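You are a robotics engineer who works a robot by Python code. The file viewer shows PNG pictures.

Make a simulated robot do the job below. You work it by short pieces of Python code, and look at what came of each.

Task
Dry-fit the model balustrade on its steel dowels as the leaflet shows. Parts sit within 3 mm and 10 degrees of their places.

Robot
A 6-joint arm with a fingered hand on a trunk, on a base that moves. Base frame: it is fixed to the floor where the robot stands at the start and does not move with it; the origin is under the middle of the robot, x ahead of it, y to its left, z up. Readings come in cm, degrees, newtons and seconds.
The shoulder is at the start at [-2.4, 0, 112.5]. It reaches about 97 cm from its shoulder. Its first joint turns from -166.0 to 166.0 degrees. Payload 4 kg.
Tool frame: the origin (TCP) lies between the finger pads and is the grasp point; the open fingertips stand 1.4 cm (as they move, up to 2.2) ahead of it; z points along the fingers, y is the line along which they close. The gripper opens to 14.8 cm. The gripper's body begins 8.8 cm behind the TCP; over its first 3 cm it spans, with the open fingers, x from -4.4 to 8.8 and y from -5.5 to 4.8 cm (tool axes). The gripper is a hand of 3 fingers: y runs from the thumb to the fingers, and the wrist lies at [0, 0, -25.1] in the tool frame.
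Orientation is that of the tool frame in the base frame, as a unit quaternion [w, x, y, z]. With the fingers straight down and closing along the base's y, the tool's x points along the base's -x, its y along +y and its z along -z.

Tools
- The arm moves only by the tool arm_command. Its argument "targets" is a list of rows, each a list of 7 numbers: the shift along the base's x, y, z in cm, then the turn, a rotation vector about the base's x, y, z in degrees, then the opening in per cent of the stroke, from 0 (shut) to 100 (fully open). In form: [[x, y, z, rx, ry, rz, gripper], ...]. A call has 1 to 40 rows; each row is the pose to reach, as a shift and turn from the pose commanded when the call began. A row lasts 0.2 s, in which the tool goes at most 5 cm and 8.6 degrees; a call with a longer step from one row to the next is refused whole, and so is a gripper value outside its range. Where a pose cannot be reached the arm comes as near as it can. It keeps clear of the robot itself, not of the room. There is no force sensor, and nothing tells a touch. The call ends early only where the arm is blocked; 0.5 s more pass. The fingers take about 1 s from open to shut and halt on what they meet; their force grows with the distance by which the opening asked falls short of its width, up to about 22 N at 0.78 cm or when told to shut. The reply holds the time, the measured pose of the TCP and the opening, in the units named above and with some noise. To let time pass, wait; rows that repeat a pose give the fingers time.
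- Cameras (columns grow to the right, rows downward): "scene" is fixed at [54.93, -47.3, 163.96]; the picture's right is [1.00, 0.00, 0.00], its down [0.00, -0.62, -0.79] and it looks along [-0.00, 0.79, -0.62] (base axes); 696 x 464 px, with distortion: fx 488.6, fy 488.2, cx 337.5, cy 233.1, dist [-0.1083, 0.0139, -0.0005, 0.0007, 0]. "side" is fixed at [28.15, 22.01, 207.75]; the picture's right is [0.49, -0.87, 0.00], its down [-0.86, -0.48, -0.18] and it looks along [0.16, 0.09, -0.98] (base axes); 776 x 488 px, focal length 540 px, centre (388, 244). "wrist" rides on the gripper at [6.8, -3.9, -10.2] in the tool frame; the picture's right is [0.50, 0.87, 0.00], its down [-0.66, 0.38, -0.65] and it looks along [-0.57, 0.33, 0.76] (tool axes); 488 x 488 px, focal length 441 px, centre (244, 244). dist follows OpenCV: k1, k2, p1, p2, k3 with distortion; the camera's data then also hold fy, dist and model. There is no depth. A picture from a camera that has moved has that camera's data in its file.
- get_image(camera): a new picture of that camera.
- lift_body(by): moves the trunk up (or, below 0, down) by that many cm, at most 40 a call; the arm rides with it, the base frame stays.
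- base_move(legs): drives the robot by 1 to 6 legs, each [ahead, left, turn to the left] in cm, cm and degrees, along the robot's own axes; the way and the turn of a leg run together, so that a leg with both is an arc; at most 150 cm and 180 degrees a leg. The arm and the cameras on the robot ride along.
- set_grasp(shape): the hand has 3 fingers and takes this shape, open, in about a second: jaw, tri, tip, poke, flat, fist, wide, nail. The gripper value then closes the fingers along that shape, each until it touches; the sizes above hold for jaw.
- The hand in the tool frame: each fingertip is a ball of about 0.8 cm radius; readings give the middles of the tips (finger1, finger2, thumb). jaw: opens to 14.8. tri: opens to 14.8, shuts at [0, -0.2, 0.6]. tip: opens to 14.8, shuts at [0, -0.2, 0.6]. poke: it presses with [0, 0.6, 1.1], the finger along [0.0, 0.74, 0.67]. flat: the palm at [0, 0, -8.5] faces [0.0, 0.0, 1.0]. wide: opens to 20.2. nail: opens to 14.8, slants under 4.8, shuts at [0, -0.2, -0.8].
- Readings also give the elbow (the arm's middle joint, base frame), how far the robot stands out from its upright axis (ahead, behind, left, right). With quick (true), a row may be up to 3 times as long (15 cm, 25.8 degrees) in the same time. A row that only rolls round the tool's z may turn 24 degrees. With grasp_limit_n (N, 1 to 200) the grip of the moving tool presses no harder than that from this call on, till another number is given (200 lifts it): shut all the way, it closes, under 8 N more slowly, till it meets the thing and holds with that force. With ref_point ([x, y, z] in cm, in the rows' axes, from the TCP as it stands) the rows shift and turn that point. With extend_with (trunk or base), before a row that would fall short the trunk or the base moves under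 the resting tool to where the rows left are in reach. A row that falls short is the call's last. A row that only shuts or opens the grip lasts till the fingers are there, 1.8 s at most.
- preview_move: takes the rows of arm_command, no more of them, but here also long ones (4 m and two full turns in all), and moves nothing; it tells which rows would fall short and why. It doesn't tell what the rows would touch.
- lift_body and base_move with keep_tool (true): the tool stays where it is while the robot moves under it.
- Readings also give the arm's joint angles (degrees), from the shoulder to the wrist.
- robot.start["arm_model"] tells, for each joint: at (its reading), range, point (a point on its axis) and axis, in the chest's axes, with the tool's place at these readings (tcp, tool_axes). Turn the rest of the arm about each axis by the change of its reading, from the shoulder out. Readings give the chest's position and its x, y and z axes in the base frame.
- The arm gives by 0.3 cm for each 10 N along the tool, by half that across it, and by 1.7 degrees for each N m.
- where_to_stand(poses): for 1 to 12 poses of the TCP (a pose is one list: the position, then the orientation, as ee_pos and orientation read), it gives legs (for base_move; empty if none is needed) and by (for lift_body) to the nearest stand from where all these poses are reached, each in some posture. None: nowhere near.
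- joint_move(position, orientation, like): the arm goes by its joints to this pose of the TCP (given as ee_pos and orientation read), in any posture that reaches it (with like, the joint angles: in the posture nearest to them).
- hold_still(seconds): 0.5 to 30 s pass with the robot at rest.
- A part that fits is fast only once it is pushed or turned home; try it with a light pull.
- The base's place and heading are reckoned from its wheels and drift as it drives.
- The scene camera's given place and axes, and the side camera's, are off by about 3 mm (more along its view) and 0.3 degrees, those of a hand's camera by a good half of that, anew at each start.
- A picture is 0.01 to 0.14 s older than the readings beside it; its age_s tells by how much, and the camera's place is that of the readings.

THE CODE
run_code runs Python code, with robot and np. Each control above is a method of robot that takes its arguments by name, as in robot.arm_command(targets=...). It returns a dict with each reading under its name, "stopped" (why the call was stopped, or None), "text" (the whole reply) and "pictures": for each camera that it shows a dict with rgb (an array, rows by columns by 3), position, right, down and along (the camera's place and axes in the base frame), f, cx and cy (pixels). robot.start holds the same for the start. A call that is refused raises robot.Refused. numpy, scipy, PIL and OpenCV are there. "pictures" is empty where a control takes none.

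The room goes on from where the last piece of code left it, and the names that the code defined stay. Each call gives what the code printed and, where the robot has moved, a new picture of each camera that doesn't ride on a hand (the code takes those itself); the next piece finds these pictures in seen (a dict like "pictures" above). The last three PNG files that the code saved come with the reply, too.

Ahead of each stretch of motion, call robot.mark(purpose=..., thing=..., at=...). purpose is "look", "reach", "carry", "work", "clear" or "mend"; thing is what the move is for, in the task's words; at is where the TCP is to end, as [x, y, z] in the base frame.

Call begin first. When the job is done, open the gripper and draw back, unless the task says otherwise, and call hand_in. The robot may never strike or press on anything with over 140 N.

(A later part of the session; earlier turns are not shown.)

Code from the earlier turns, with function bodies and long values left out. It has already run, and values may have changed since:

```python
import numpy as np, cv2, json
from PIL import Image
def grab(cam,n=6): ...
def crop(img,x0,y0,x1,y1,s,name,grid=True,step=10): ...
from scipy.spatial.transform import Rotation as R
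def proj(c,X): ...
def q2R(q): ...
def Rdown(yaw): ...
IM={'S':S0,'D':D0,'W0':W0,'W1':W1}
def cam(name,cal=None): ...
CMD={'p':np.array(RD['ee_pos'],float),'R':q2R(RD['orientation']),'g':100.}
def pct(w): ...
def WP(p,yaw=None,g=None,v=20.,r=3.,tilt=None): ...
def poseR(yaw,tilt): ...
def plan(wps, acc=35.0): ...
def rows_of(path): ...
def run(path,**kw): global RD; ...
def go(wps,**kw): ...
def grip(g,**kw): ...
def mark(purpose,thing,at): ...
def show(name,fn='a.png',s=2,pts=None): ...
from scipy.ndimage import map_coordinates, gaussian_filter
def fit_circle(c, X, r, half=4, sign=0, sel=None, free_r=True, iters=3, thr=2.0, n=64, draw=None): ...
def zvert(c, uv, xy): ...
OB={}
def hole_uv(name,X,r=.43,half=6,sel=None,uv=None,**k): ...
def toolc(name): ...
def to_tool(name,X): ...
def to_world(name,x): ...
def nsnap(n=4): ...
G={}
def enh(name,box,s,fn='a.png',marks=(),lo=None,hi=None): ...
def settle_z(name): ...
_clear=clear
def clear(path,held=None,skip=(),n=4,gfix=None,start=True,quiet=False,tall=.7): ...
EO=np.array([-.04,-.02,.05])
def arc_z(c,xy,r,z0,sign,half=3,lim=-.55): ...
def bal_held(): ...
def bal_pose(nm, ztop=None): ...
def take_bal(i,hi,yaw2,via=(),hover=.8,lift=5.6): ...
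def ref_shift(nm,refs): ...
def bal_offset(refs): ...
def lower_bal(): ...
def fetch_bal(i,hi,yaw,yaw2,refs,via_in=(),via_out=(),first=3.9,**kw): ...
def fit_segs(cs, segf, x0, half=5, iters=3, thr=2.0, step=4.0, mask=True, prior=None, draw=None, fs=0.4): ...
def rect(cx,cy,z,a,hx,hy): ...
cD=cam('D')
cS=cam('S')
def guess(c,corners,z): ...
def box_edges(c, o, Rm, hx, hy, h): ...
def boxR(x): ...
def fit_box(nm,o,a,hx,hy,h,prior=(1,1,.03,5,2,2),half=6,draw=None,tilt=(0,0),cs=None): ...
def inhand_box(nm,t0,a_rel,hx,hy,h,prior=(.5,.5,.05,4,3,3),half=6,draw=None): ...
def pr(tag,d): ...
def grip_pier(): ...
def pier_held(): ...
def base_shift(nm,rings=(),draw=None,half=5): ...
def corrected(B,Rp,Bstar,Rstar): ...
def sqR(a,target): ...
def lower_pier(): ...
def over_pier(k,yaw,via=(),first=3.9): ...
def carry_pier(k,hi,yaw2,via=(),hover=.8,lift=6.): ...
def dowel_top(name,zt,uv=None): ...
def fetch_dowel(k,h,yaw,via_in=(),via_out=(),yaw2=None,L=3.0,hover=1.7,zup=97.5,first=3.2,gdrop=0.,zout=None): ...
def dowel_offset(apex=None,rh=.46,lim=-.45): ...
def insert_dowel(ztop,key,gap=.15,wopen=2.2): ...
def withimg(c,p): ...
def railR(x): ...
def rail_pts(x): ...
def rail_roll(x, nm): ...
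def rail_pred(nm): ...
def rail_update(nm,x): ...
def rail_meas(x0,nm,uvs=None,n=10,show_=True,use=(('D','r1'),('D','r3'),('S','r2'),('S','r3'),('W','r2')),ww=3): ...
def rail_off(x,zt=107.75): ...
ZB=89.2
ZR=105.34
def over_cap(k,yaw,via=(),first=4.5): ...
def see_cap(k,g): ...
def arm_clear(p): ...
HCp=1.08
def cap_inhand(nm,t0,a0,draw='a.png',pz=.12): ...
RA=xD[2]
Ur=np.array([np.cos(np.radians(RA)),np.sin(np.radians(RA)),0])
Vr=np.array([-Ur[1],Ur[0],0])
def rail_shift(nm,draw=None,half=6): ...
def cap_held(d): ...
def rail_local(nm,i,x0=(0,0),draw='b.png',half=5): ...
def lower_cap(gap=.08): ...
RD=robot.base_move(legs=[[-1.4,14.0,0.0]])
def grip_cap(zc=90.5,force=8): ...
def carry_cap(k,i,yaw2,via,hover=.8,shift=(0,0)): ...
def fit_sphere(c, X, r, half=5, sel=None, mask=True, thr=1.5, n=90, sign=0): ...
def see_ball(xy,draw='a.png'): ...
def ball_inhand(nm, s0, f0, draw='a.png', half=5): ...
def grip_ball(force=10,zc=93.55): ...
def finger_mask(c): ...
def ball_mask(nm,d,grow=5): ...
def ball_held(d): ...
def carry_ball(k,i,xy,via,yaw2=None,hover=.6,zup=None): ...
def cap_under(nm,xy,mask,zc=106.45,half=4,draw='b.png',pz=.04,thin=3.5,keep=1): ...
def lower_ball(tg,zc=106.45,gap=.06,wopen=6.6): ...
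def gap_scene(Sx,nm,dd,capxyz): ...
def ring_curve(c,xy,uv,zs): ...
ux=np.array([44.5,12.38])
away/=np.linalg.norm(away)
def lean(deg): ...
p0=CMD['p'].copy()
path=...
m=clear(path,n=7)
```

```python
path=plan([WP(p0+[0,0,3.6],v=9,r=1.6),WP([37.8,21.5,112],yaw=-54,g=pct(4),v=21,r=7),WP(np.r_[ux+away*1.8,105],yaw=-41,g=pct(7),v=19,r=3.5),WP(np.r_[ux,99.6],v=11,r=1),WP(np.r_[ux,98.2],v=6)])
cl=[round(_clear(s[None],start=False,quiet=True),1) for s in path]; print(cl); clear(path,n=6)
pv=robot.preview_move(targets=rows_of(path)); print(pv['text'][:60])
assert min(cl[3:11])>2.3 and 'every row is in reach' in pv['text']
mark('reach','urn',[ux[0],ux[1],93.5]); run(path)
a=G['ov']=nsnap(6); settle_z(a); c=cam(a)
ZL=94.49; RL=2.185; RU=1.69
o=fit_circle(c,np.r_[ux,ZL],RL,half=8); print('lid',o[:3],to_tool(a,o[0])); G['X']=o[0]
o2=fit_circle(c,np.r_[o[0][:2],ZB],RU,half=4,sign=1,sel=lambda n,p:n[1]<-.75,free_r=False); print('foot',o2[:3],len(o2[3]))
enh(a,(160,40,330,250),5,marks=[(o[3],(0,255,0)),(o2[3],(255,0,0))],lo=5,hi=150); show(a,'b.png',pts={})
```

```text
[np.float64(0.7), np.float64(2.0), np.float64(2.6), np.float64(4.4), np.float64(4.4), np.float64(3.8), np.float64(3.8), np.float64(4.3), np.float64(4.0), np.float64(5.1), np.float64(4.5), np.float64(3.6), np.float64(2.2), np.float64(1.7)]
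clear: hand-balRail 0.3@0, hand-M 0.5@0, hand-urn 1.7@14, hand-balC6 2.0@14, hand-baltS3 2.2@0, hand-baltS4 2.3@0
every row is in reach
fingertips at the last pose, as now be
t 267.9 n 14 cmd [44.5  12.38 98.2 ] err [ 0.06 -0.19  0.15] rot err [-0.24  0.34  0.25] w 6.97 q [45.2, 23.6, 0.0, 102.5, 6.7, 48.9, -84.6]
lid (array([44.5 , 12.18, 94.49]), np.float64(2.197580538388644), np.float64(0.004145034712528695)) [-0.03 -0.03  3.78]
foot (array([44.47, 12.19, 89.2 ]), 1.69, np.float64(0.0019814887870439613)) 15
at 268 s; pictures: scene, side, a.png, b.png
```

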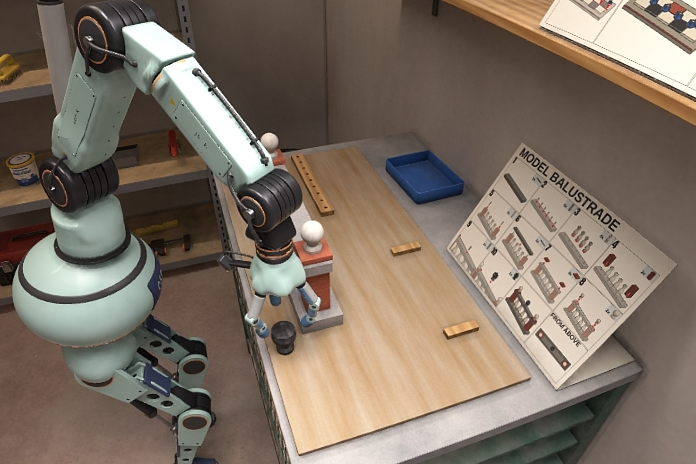

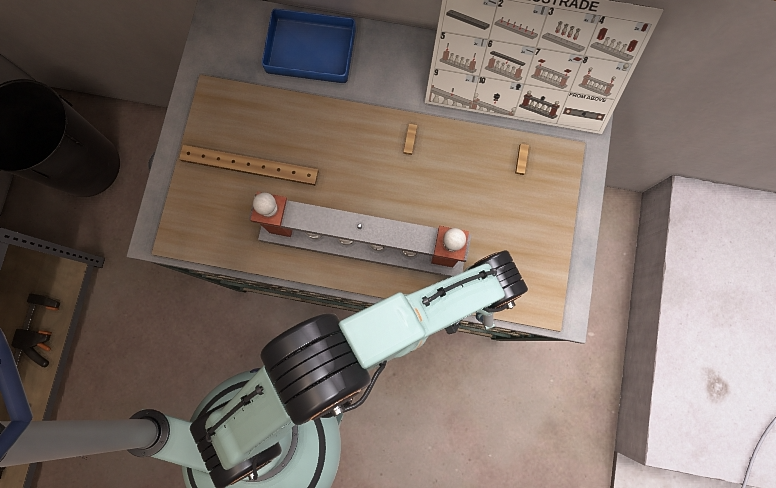

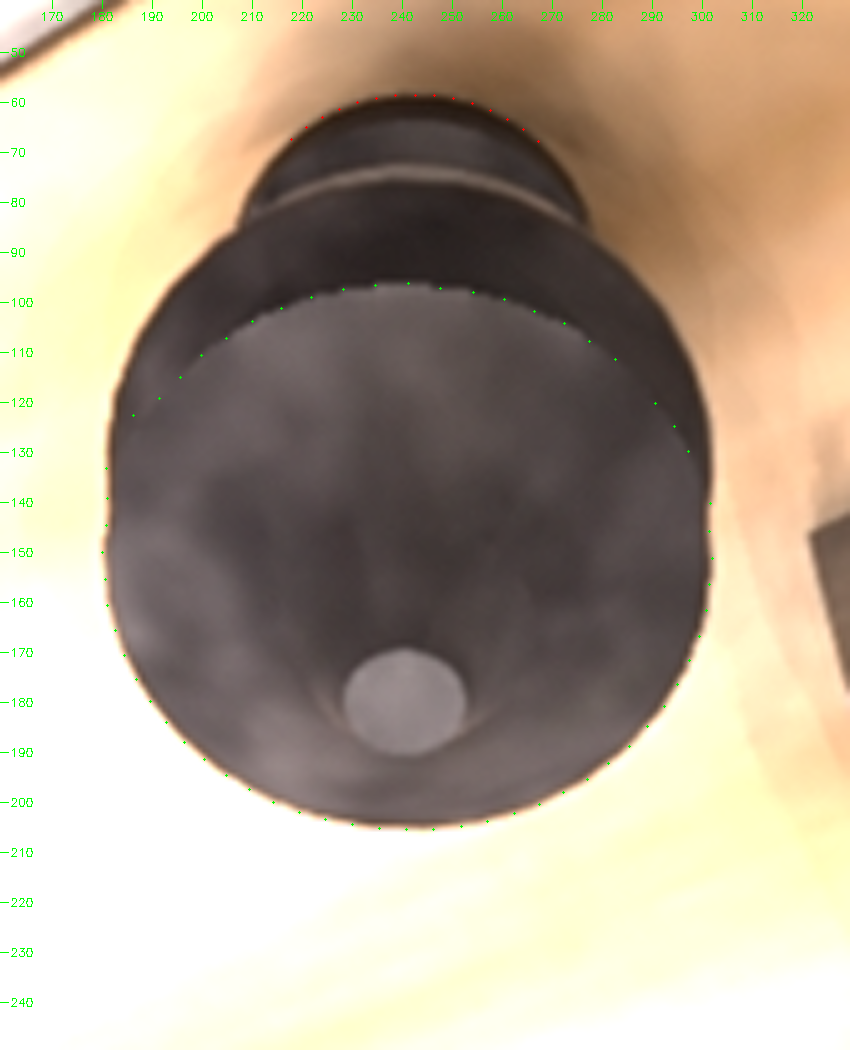

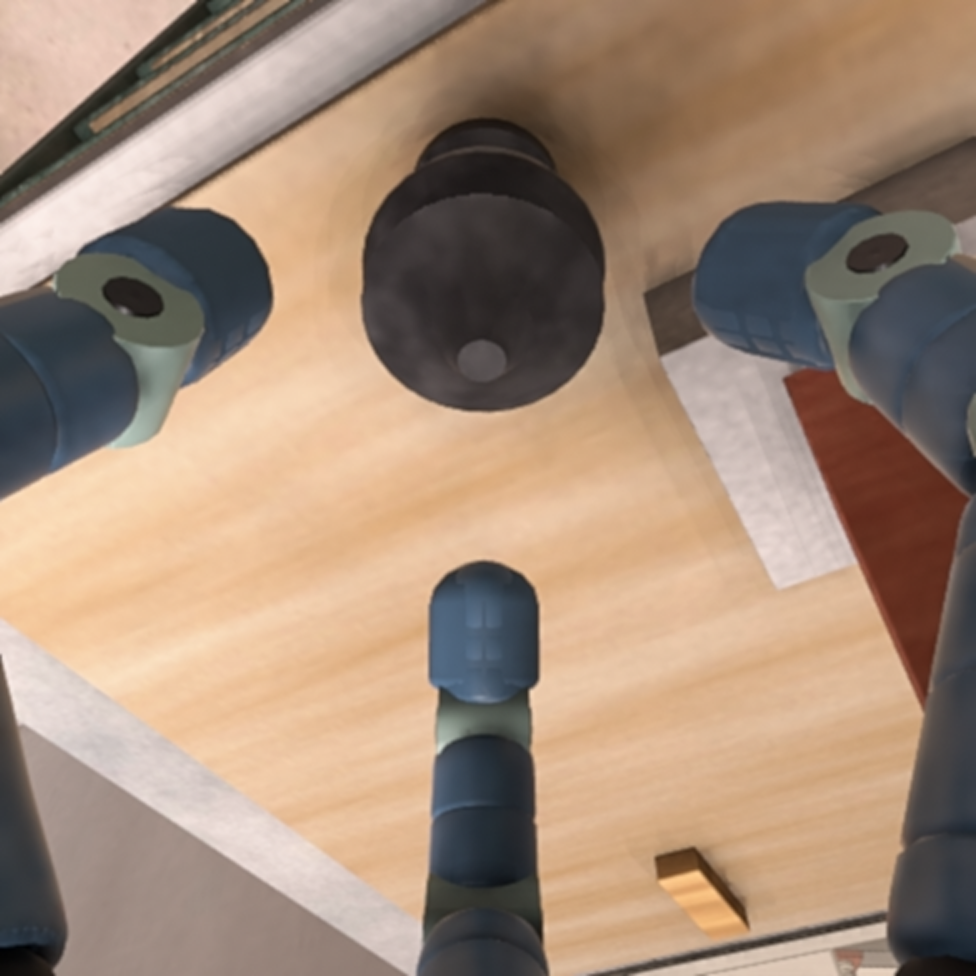

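```python
X=G['X']; print('belly z',zvert(c,(241.5,129),np.r_[X[:2],ZB]),'top z',zvert(c,(240.5,179.7),np.r_[X[:2],ZB])); RL=2.197
ZP=zvert(c,(240.5,179.7),np.r_[X[:2],ZB])[0]
def urn_inhand(nm,l0,b0,draw='a.png',half=4):
    c=cam(nm); M=_fm_geo(nm) if False else None
    ok=lambda n,p:abs(n[1])>.55 or n[1]>0
    o=fit_circle(c,to_world(nm,l0),RL,half=half,sel=ok,free_r=False,thr=1); of=fit_circle(c,o[0],RL,half=2,sel=ok,thr=1)
    o2=fit_circle(c,to_world(nm,b0),RU,half=half,sign=1,sel=lambda n,p:n[1]<-.72,free_r=False,thr=1,n=120)
    ax=(o[0]-o2[0])/np.linalg.norm(o[0]-o2[0]); P=o[0]+ax*(ZP-ZL); o3=fit_circle(c,P,.41,half=3,sign=-1,thr=.5)
    print(nm,'lid',to_tool(nm,o[0]),round(o[2],3),len(o[3]),'free r',round(of[1],3),'| foot',to_tool(nm,o2[0]),round(o2[2],3),len(o2[3]),'| peak',to_tool(nm,o3[0]),round(o3[1],3),'| lean',np.degrees(ax[:2]))
    if draw: enh(nm,(145,75,340,335),4,fn=draw,marks=[(o[3],(0,255,0)),(o2[3],(255,0,0)),(o3[3],(0,255,255))],lo=5,hi=150)
    return dict(l=to_tool(nm,o[0]),b=to_tool(nm,o2[0]),pk=to_tool(nm,o3[0]),L=o[0],B=o2[0],ax=ax)
dxy=(X-to_world(a,[-.02,.03,to_tool(a,X)[2]]))[:2]; g=np.r_[CMD['p'][:2]+dxy,93.5]
assert _clear(np.r_[g,CMD['yaw'],0,0,CMD['g']][None],skip=['urn','board'],start=False)>1
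go([WP(g+[0,0,2.5],v=5,r=.3),WP(g,v=3.5)])
a=nsnap(); settle_z(a); z=toolc(a)[0][2]; d0=G['d0']=urn_inhand(a,[0,0,z-ZL],[0,0,z-ZB],draw='b.png',half=6)
assert np.linalg.norm(d0['l'][:2])<.25
grip(0,grasp_limit_n=12); a=nsnap(); settle_z(a); G['ih']=urn_inhand(a,d0['l'],d0['b']); print(RD['fingertips'])
```

```text
belly z (np.float64(92.33418254566425), np.float64(0.0031133456162170422)) top z (np.float64(96.08878475718258), np.float64(0.0014295323735808853))
clear: hand-balRail 1.4@0, hand-balC6 1.6@0, hand-balP6 2.3@0, hand-base 3.2@0
t 269.8 n 7 cmd [44.47 12.33 93.5 ] err [-0.05 -0.    0.14] rot err [-0.17  0.19  0.25] w 6.97 q [44.7, 27.9, 0.0, 104.4, 7.4, 42.6, -85.2]
W124 lid [-0.09 -0.04 -0.98] 0.009 54 free r 2.19 | foot [-0.06 -0.03  4.31] 0.002 30 | peak [-0.09 -0.05 -2.58] 0.395 | lean [ 0.51 -0.15]
t 272.3 n 1 cmd [44.47 12.33 93.5 ] err [-0.04 -0.01  0.12] rot err [-0.03  0.25  0.25] w 4.48 q [44.7, 28.0, 0.0, 104.4, 7.4, 42.6, -85.2]
W125 lid [-0.21 -0.03 -0.98] 0.012 56 free r 2.212 | foot [-0.09 -0.03  4.31] 0.003 30 | peak [-0.23 -0.04 -2.58] 0.383 | lean [ 1.32 -0.62]
[[2.33, 1.28, 0.48], [-2.5, 1.5, 0.46], [0.03, -2.92, 0.51]]
at 272 s; pictures: scene, side, b.png, a.png
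```

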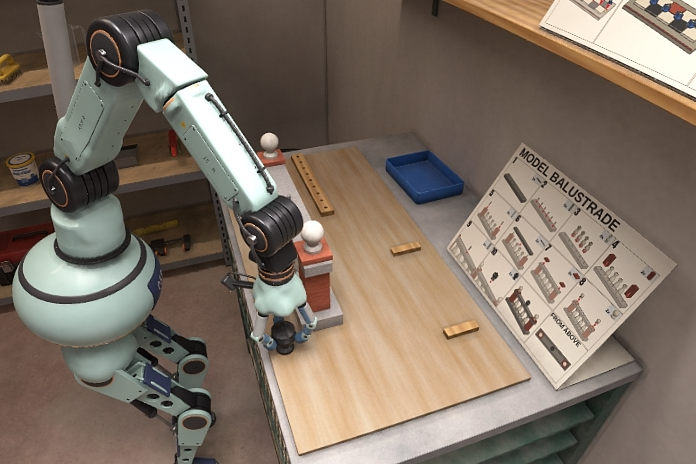

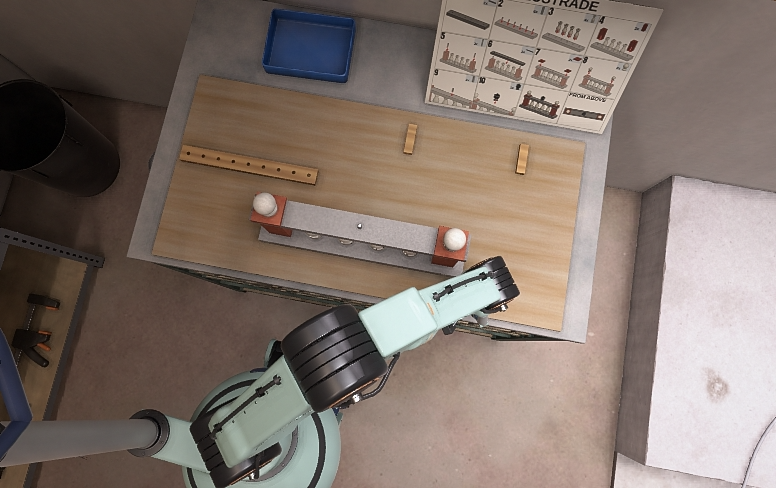

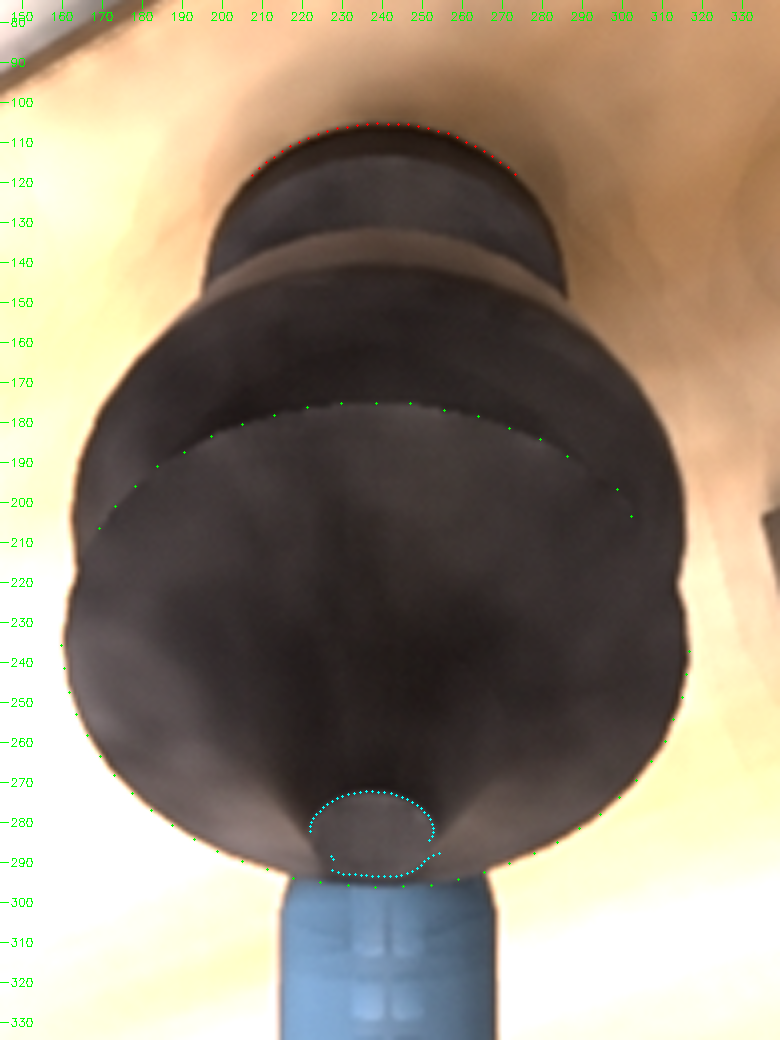

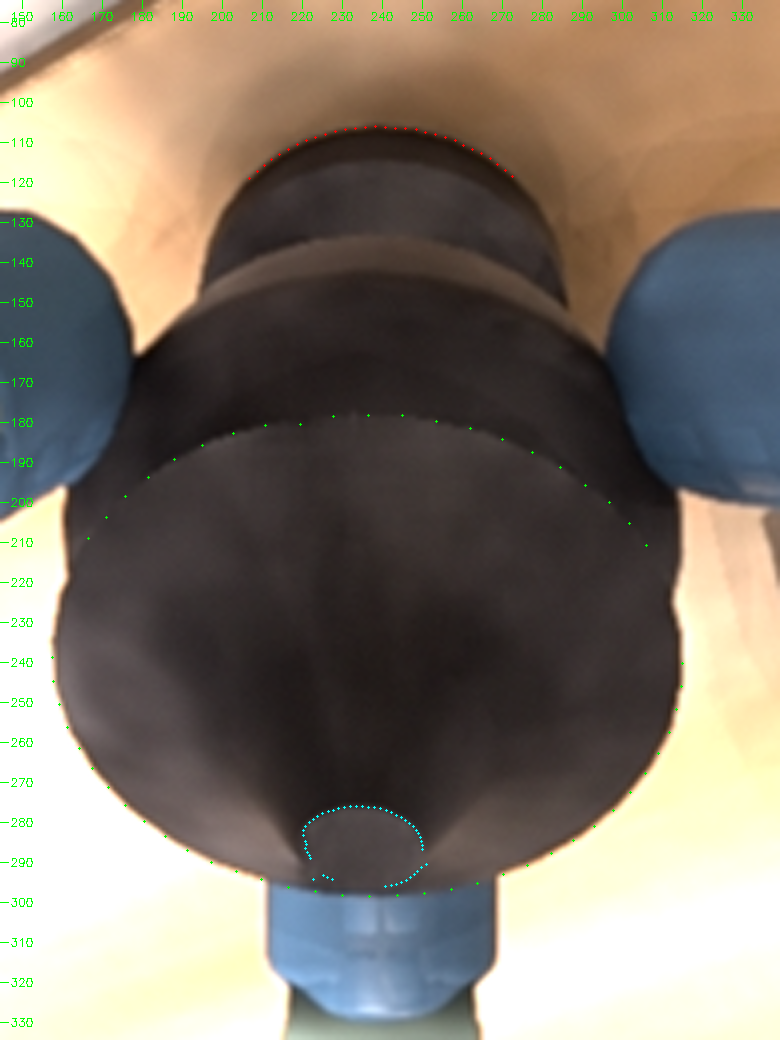

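```python
d=G['ih']; OB.pop('urn',None); g=CMD['p'].copy(); yaw2=-80
held=np.array([[0,0,.6,2.35],[0,0,-1,2.2],[0,0,3.3,1.0]]+[[1.25*np.cos(a),1.25*np.sin(a),d['b'][2]-.45,.45] for a in np.arange(8)*np.pi/4])
Mx=np.array([44.40,38.21]); off=Rdown(yaw2)@np.r_[d['b'][:2],0]; q=np.array([Mx[0]-off[0]+.08,Mx[1]-off[1],106.85+.6+d['b'][2]])-EO
path=plan([WP(g+[0,0,1.],v=3,r=.2),WP(np.r_[ux+away*1.6,106],v=14,r=4),WP([39,20,114.5],yaw=-52,v=18,r=6),WP(q+[0,0,2.],yaw=yaw2,v=17,r=2.),WP(q,v=5)],acc=24)
m=clear(path,held,skip=['board'],gfix=pct(4.6),n=7); cl=[round(float(_clear(s[None],held,skip=['board'],gfix=pct(4.6),start=False,quiet=True)),1) for s in path]; print(cl)
pv=robot.preview_move(targets=rows_of(path)); print(pv['text'][:30])
assert m>.3 and 'every row is in reach' in pv['text']
mark('carry','urn',[q[0],q[1],ZR+d['b'][2]]); run(path)
nm=G['hov']=nsnap(8); settle_z(nm); G['ih']=urn_inhand(nm,d['l'],d['b'],half=5); show(nm,'b.png',pts={})
```

```text
clear: held-M 0.6@18, hand-balRail 1.4@0, hand-balC6 1.6@0, held-balRail 2.0@18, hand-balP6 2.3@0, held-base 2.4@0, hand-base 3.0@0
[1.4, 1.4, 1.8, 2.7, 4.4, 4.9, 5.0, 4.7, 4.6, 3.9, 3.6, 3.6, 4.5, 4.3, 3.0, 2.4, 1.2, 0.6]
every row is in reach
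fingerti
t 276.3 n 18 cmd [ 44.54  38.32 111.71] err [ 0.07 -0.    0.19] rot err [0.03 0.57 0.23] w 4.49 q [13.7, 3.2, 0.0, 105.3, 2.0, 64.6, -10.4]
W126 lid [-0.25  0.   -0.98] 0.024 56 free r 2.223 | foot [-0.09 -0.    4.31] 0.002 30 | peak [-0.23 -0.05 -2.58] 0.349 | lean [ 0.79 -1.63]
at 276 s; pictures: scene, side, a.png, b.png
```

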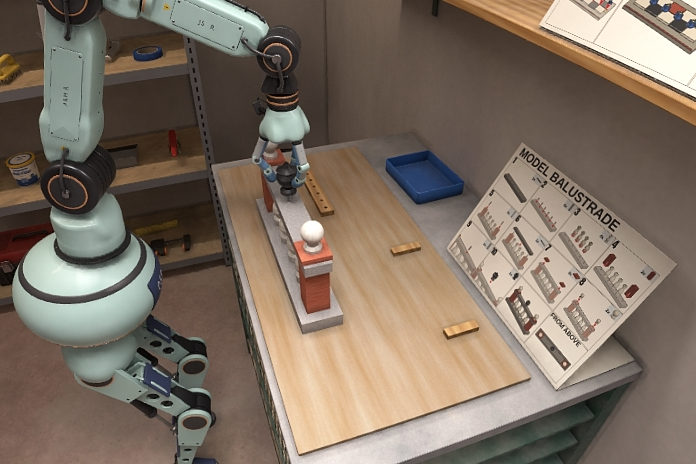

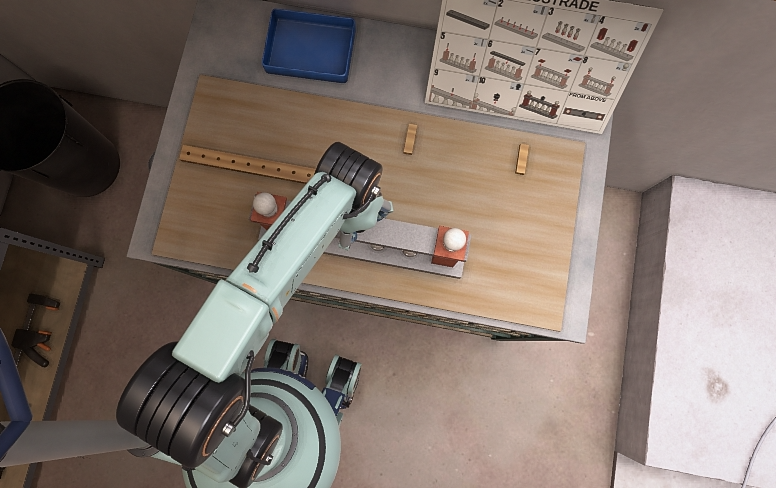

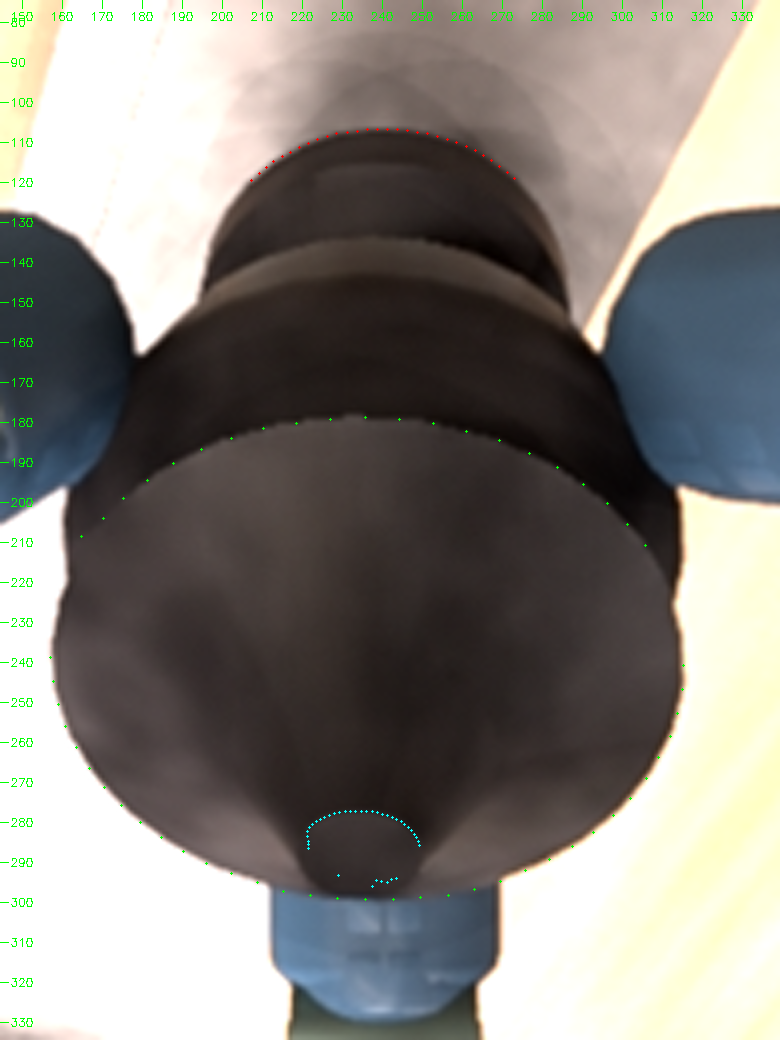

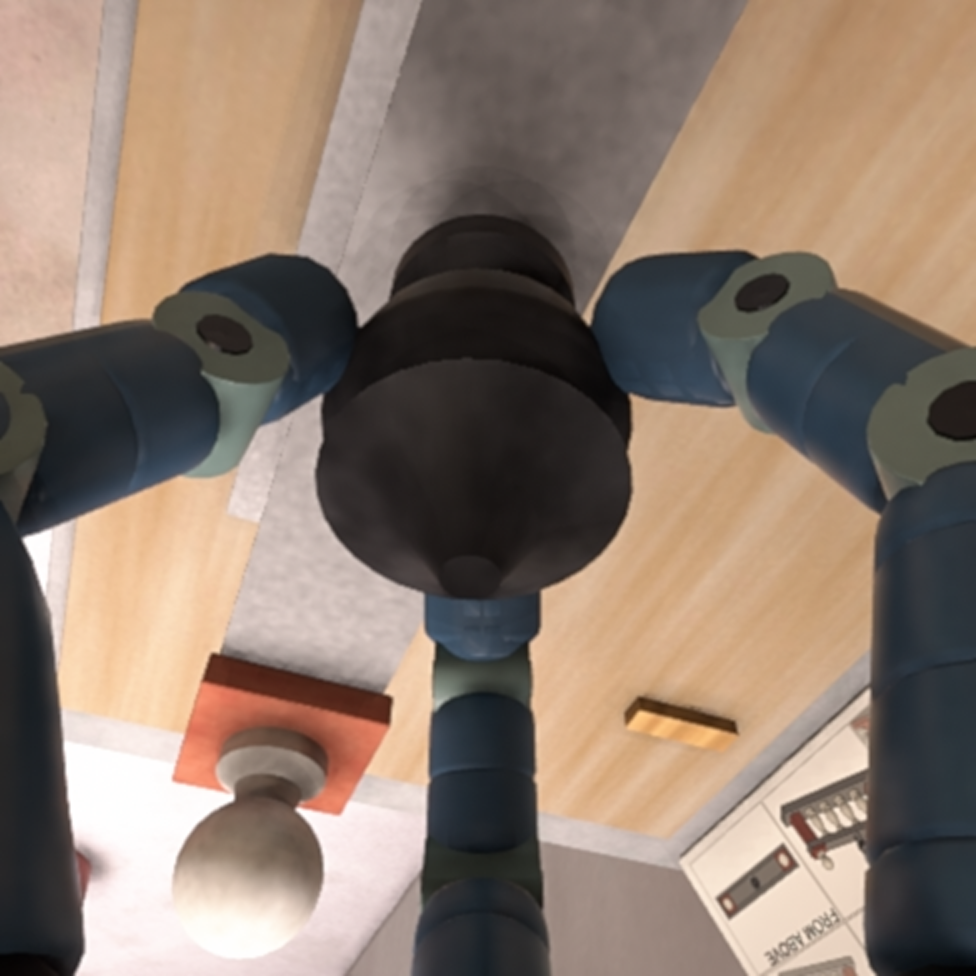

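```python
from scipy.ndimage import map_coordinates, binary_erosion
O=np.array([44.4,38.2,105.37]); ST=.025
us=np.arange(-3.4,3.4,ST); vs=np.arange(-15,8,ST); UU,VV=np.meshgrid(us,vs)
def ortho(nm,z=105.37):
    c=cam(nm); X=O+UU[...,None]*Ur+VV[...,None]*Vr; X[...,2]=z; P=proj(c,X.reshape(-1,3)).reshape(*UU.shape,2); f=c['f32']
    im=np.stack([map_coordinates(f[...,k],[P[...,1],P[...,0]],order=3,mode='nearest') for k in range(3)],-1)
    ok=(P[...,0]>2)&(P[...,0]<485)&(P[...,1]>2)&(P[...,1]<485)
    return im,ok
ors={k:ortho(k) for k in['W120','W122','W126']}
def hp(k):
    im,ok=ors[k]; g=np.log(im.mean(2).clip(5)); grey=(im[...,0]>im[...,2]*1.0)&(im[...,0]<im[...,2]*1.25)&(im.mean(2)>62)&(im[...,0]>=im[...,1])&ok&(np.abs(UU)<2.35)&~((np.hypot(UU,VV+.5)<1.6))
    m=binary_erosion(grey,iterations=7); w=m.astype(float); lo=gaussian_filter(g*w,10)/gaussian_filter(w,10).clip(1e-3)
    return gaussian_filter((g-lo)*w,2)*w,w
H={k:hp(k) for k in ors}
Image.fromarray(np.hstack([np.hstack([ors[k][0].clip(0,255),np.repeat((128+H[k][0]*3000).clip(0,255)[...,None],3,2)]) for k in ors]).astype(np.uint8)[::-1]).save('a.png')
def reg(k0,k1,v0,v1):
    A,wa=H[k0]; B,wb=H[k1]; r=(vs>v0)&(vs<v1); best=[]; S_=np.zeros((41,41))
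    for j in range(-20,21):
        for i in range(-20,21):
            Bs=np.roll(B,(-j,-i),(0,1))[r]; ws=np.roll(wb,(-j,-i),(0,1))[r]*wa[r]
            S_[j+20,i+20]=(A[r]*Bs*ws).sum()/np.sqrt((A[r]**2*ws).sum()*(Bs**2*ws).sum()+1e-12)
    j,i=np.unravel_index(S_.argmax(),S_.shape); return round((i-20)*ST,3),round((j-20)*ST,3),round(S_.max(),2)
for k0,k1 in[('W120','W122'),('W120','W126'),('W122','W126')]: print(k0,k1,'near',reg(k0,k1,-1,7.5),'far',reg(k0,k1,-14.5,-6))
for nm in ors:
    c=cam(nm); rng=(-.5,6.0)
    def segf(x):
        Rm=R.from_euler('z',RA+x[2],degrees=True).as_matrix(); P=lambda a,b,z:O+Rm@[a+x[0],b,z+x[1]]
        return [(P(2.6,1.5,0),P(2.6,6.5,0)),(P(-2.6,.8,0),P(-2.6,6,0)),(P(-2.6,-14,0),P(-2.6,-10.8,0)),(P(2.6,-14.5,0),P(2.6,-12.5,0))]
    x,r_,n=fit_segs(c,segf,[.05,0,0],half=5,step=2,mask=False,prior=[.5,.03,.3])
    def segc(y):
        _,Vv=box_edges(c,np.r_[y[:2],106.46],boxR([0,0,0,18.2,0,0]),2.89,2.89,HCp); L_=lambda a,b,t0,t1:(Vv[a]+(Vv[b]-Vv[a])*t0,Vv[a]+(Vv[b]-Vv[a])*t1)
        return [L_((1,1,0),(-1,1,0),0,1),L_((1,1,1),(-1,1,1),.08,.92),L_((1,1,0),(1,-1,0),0,.8),L_((-1,1,0),(-1,-1,0),0,.8)]
    y,r2,n2=fit_segs(c,segc,[50.12,21.24],half=4,step=2,mask=False); e=np.r_[y,0]-O
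    print(nm,'rail u,z,ang',np.round(x,3),r_,n,'| cap u,v',round(e@Ur,3),round(e@Vr,3),r2)
c=cam('W122'); t=dowel_top('W122',toolc('W122')[0][2]-106.84); Tw=to_world('W122',t[0]); Hh=hole_uv('W120',O,half=5,r=.43)[1]; Hh2=hole_uv('W122',O,half=4,r=.44,sel=lambda n,p:n[1]<-.1,free_r=False,thr=1)[1]
uv_=lambda X:np.round([(X-O)@Ur,(X-O)@Vr],3)
print('hole W120',uv_(Hh),'hole W122',uv_(Hh2),'top W122',uv_(Tw),'foot now',uv_(G['ih']['B']),G['ih']['B'])
```

```text
W120 W122 near (np.float64(-0.05), np.float64(0.0), np.float64(0.27)) far (np.float64(-0.05), np.float64(0.025), np.float64(0.97))
W120 W126 near (np.float64(-0.025), np.float64(0.125), np.float64(0.55)) far (np.float64(-0.025), np.float64(0.125), np.float64(0.38))
W122 W126 near (np.float64(0.025), np.float64(0.125), np.float64(0.15)) far (np.float64(0.025), np.float64(0.075), np.float64(0.38))
W120 rail u,z,ang [-0.02  0.06 -0.09] 0.1 [80 58 18 10] | cap u,v 0.014 -17.92 0.11
W122 rail u,z,ang [-0.05  0.03 -0.16] 0.13 [86 81 18 10] | cap u,v -0.042 -17.872 0.13
W126 rail u,z,ang [-0.02 -0.05 -0.15] 0.15 [68 47 18 10] | cap u,v -0.038 -17.796 0.09
hole W120 [0.01 0.02] hole W122 [-0.03  0.03] top W122 [0.01 0.03] foot now [0.04 0.07] [ 44.42  38.28 107.5 ]
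at 276 s; pictures: a.png
```

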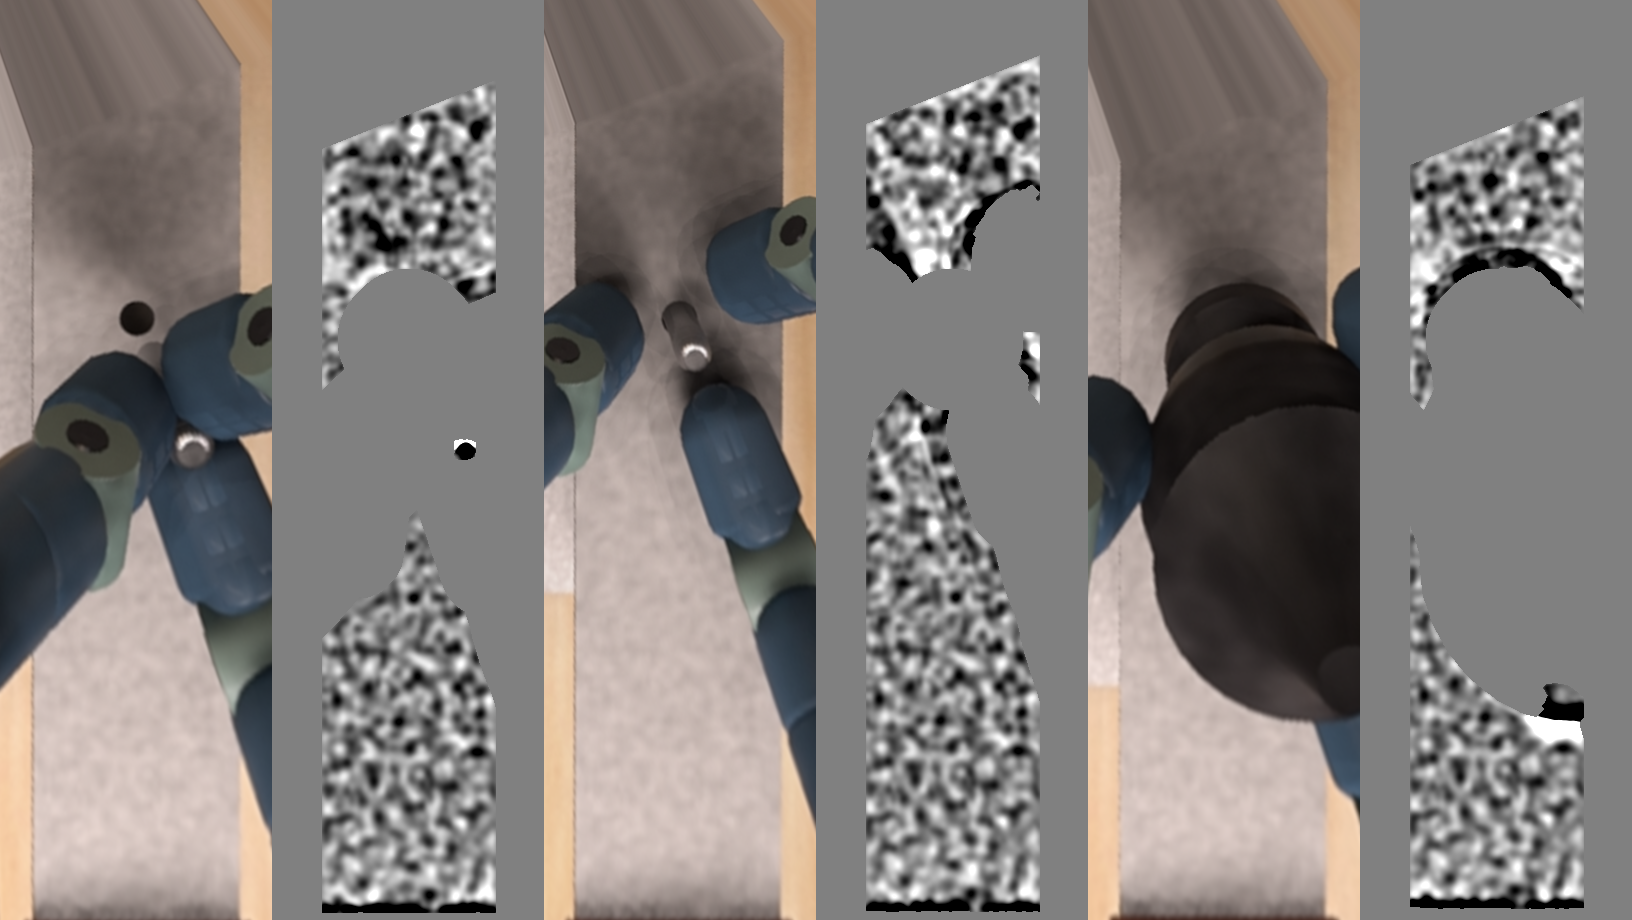

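```python
d=G['ih']; p=CMD['p']+Vr*.045+[0,0,-2.15]
go([WP(p+[0,0,1.7],v=1.3,r=.05),WP(p+[0,0,1.1],v=1.3,r=.05),WP(p,v=2.2)])
a=nsnap(); settle_z(a); d1=urn_inhand(a,d['l'],d['b'],draw=None,half=7); show(a,'b.png',pts={})
assert np.linalg.norm(d1['l']-d['l'])<.2 and np.linalg.norm(d1['b']-d['b'])<.2,'rode up'
mark('clear','urn',[33,38,119]); grip(pct(7.)); r=G['rel']=nsnap(6); settle_z(r); z=toolc(r)[0][2]
d2=urn_inhand(r,np.r_[d1['l'][:2],z-105.37-(ZL-ZB)],np.r_[d1['b'][:2],z-105.37],half=7); print(uv_(d2['B'])); show(r,'c.png',pts={})
```

```text
t 277.9 n 7 cmd [ 44.52  38.37 109.56] err [ 0.06 -0.12  0.16] rot err [0.13 0.34 0.14] w 4.49 q [13.5, 4.4, 0.0, 107.5, 2.1, 61.1, -10.4]
W127 lid [-0.24  0.   -0.98] 0.02 52 free r 2.222 | foot [-0.11 -0.01  4.31] 0.002 30 | peak [-0.23 -0.05 -2.58] 0.344 | lean [ 0.92 -1.56]
t 279.1 n 1 cmd [ 44.52  38.37 109.56] err [ 0.06 -0.11  0.17] rot err [0.13 0.34 0.14] w 7.09 q [13.5, 4.4, 0.0, 107.5, 2.1, 61.1, -10.4]
W128 lid [-0.08 -0.04 -1.04] 0.006 53 free r 2.193 | foot [-0.04 -0.02  4.25] 0.002 30 | peak [-0.16  0.   -2.64] 0.46 | lean [ 0.35 -0.55]
[0.12 0.13]
at 279 s; pictures: scene, side, b.png, a.png, c.png
```

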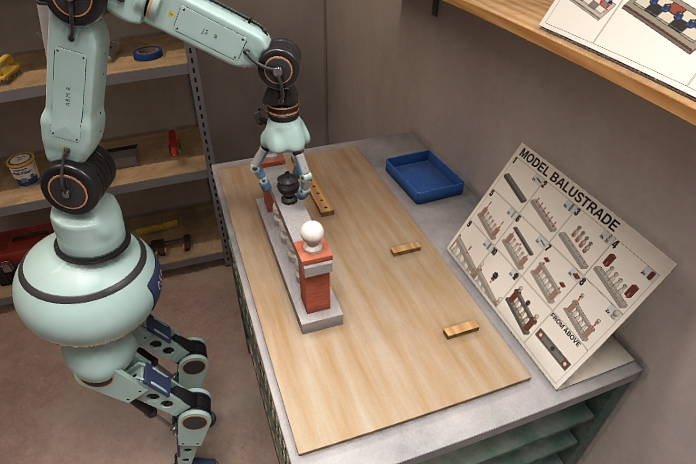

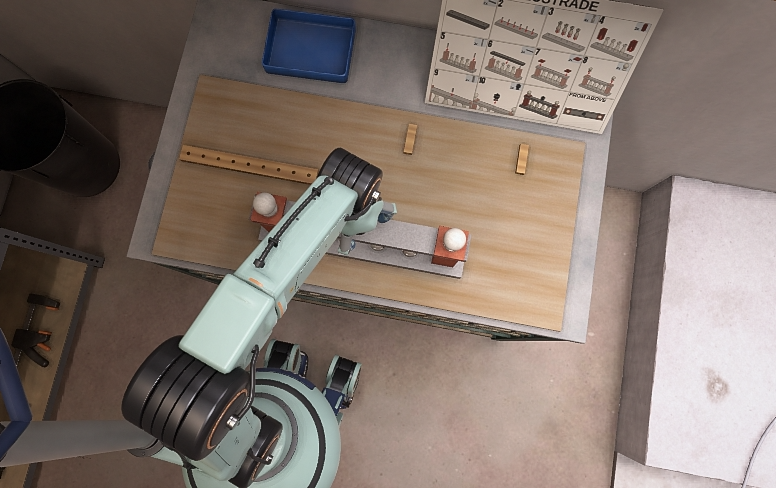

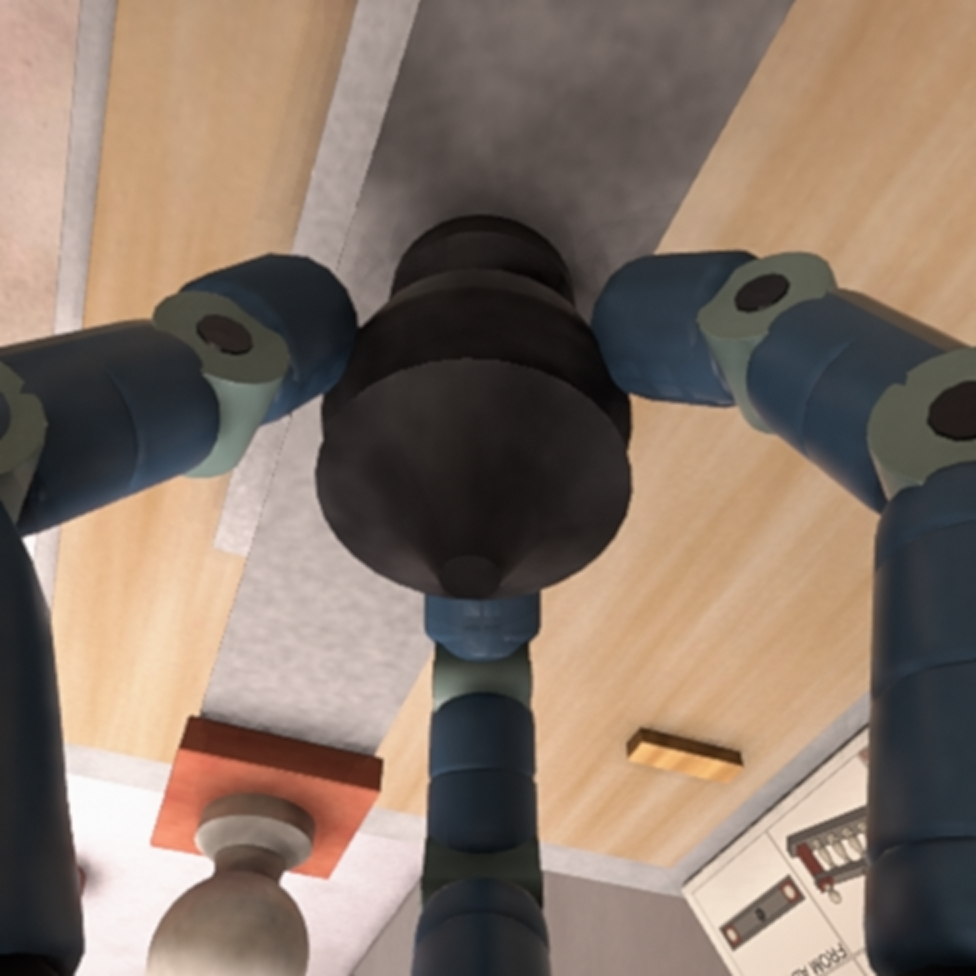

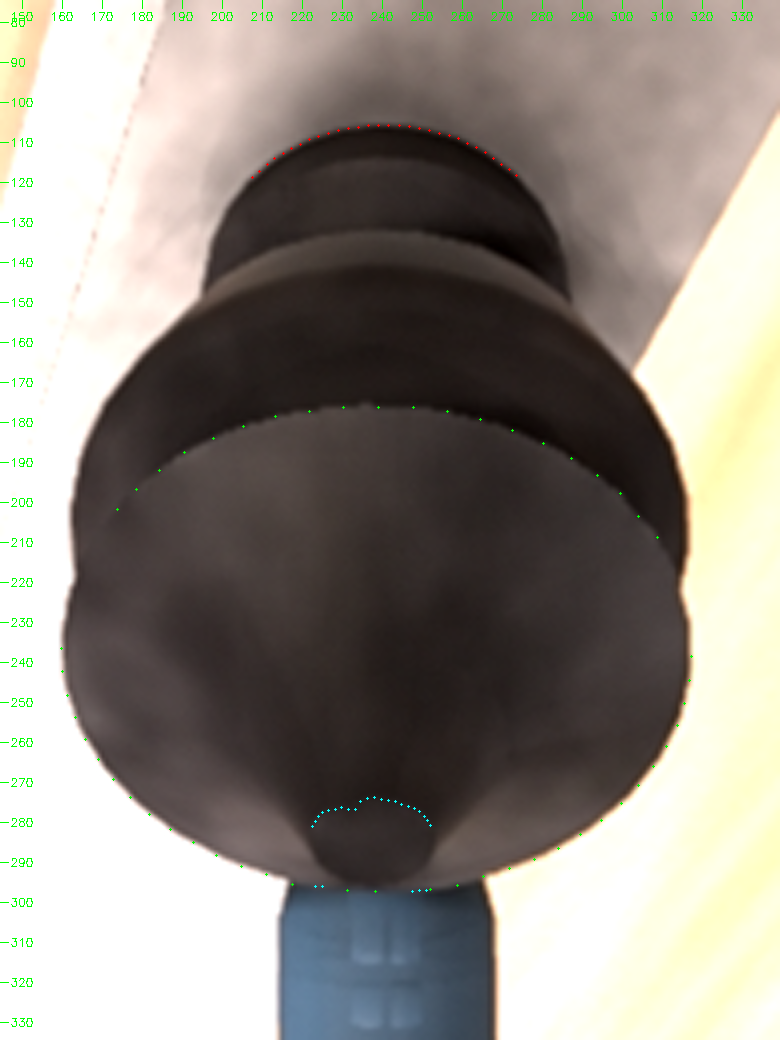

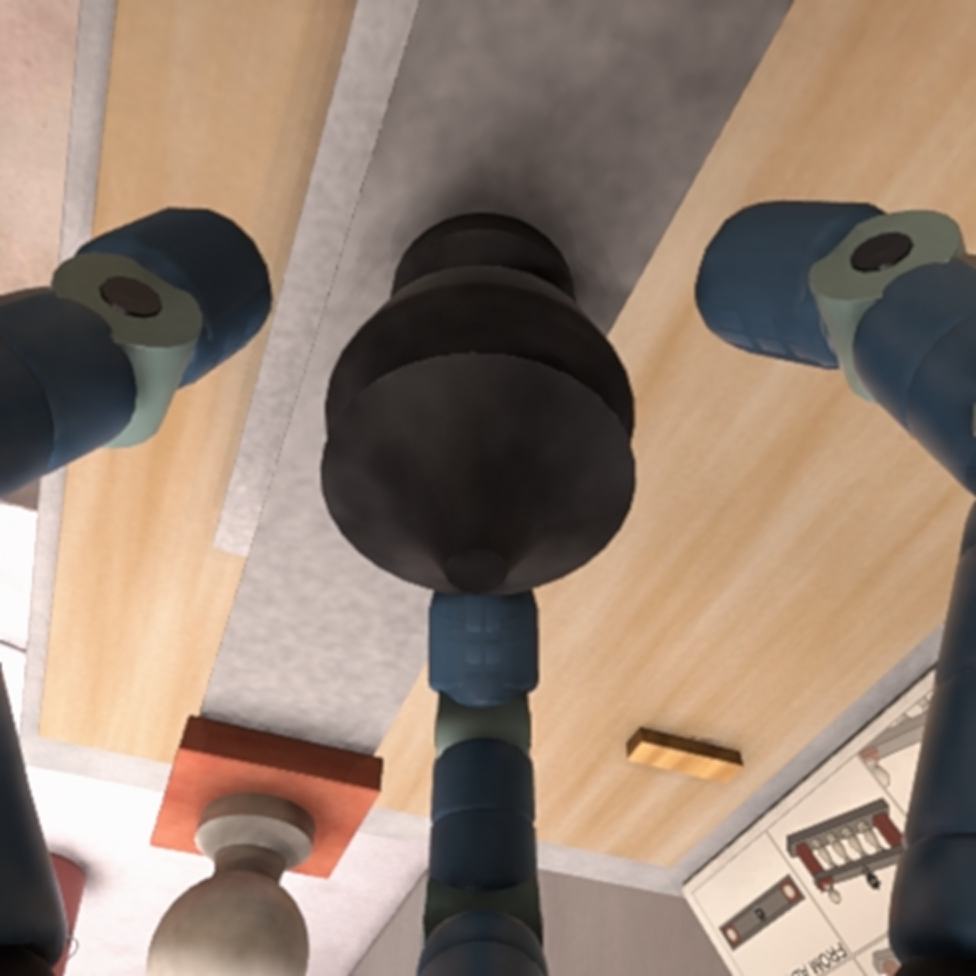

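```python
OB['urn']=('cyl',d2['L'][:2].copy(),2.3,112.3); p0=CMD['p'].copy(); pe=np.array([34.,36.,122.])
path=plan([WP(p0+[0,0,7.5],v=10,r=2.5),WP(pe,g=100,v=16)])
m=clear(path,n=5); pv=robot.preview_move(targets=rows_of(path)); print(pv['text'][:30]); assert m>0 and 'every row is in reach' in pv['text']
mark('clear','urn',pe); run(path)
a=nsnap(6); show(a,'a.png',pts={})
S3=withimg(cS,grab('scene',16)); D3=withimg(cD,grab('side',16)); IM['S3']=S3; IM['D3']=D3
crop(S3['rgb'],225,120,385,345,5,'b.png',grid=False); crop(D3['rgb'],235,175,495,295,5,'c.png',grid=False)
```

```text
clear: hand-urn 1.1@0, hand-balRail 2.7@0, hand-M 3.4@0, hand-baltS4 4.4@0, hand-baltS3 4.7@0
every row is in reach
fingerti
t 281.4 n 9 cmd [ 34.  36. 122.] err [-0.02 -0.02  0.11] rot err [0.13 0.34 0.14] w 14.47 q [18.9, -15.9, 0.0, 109.7, 2.5, 79.4, -15.2]
at 281 s; pictures: scene, side, a.png, b.png, c.png
```

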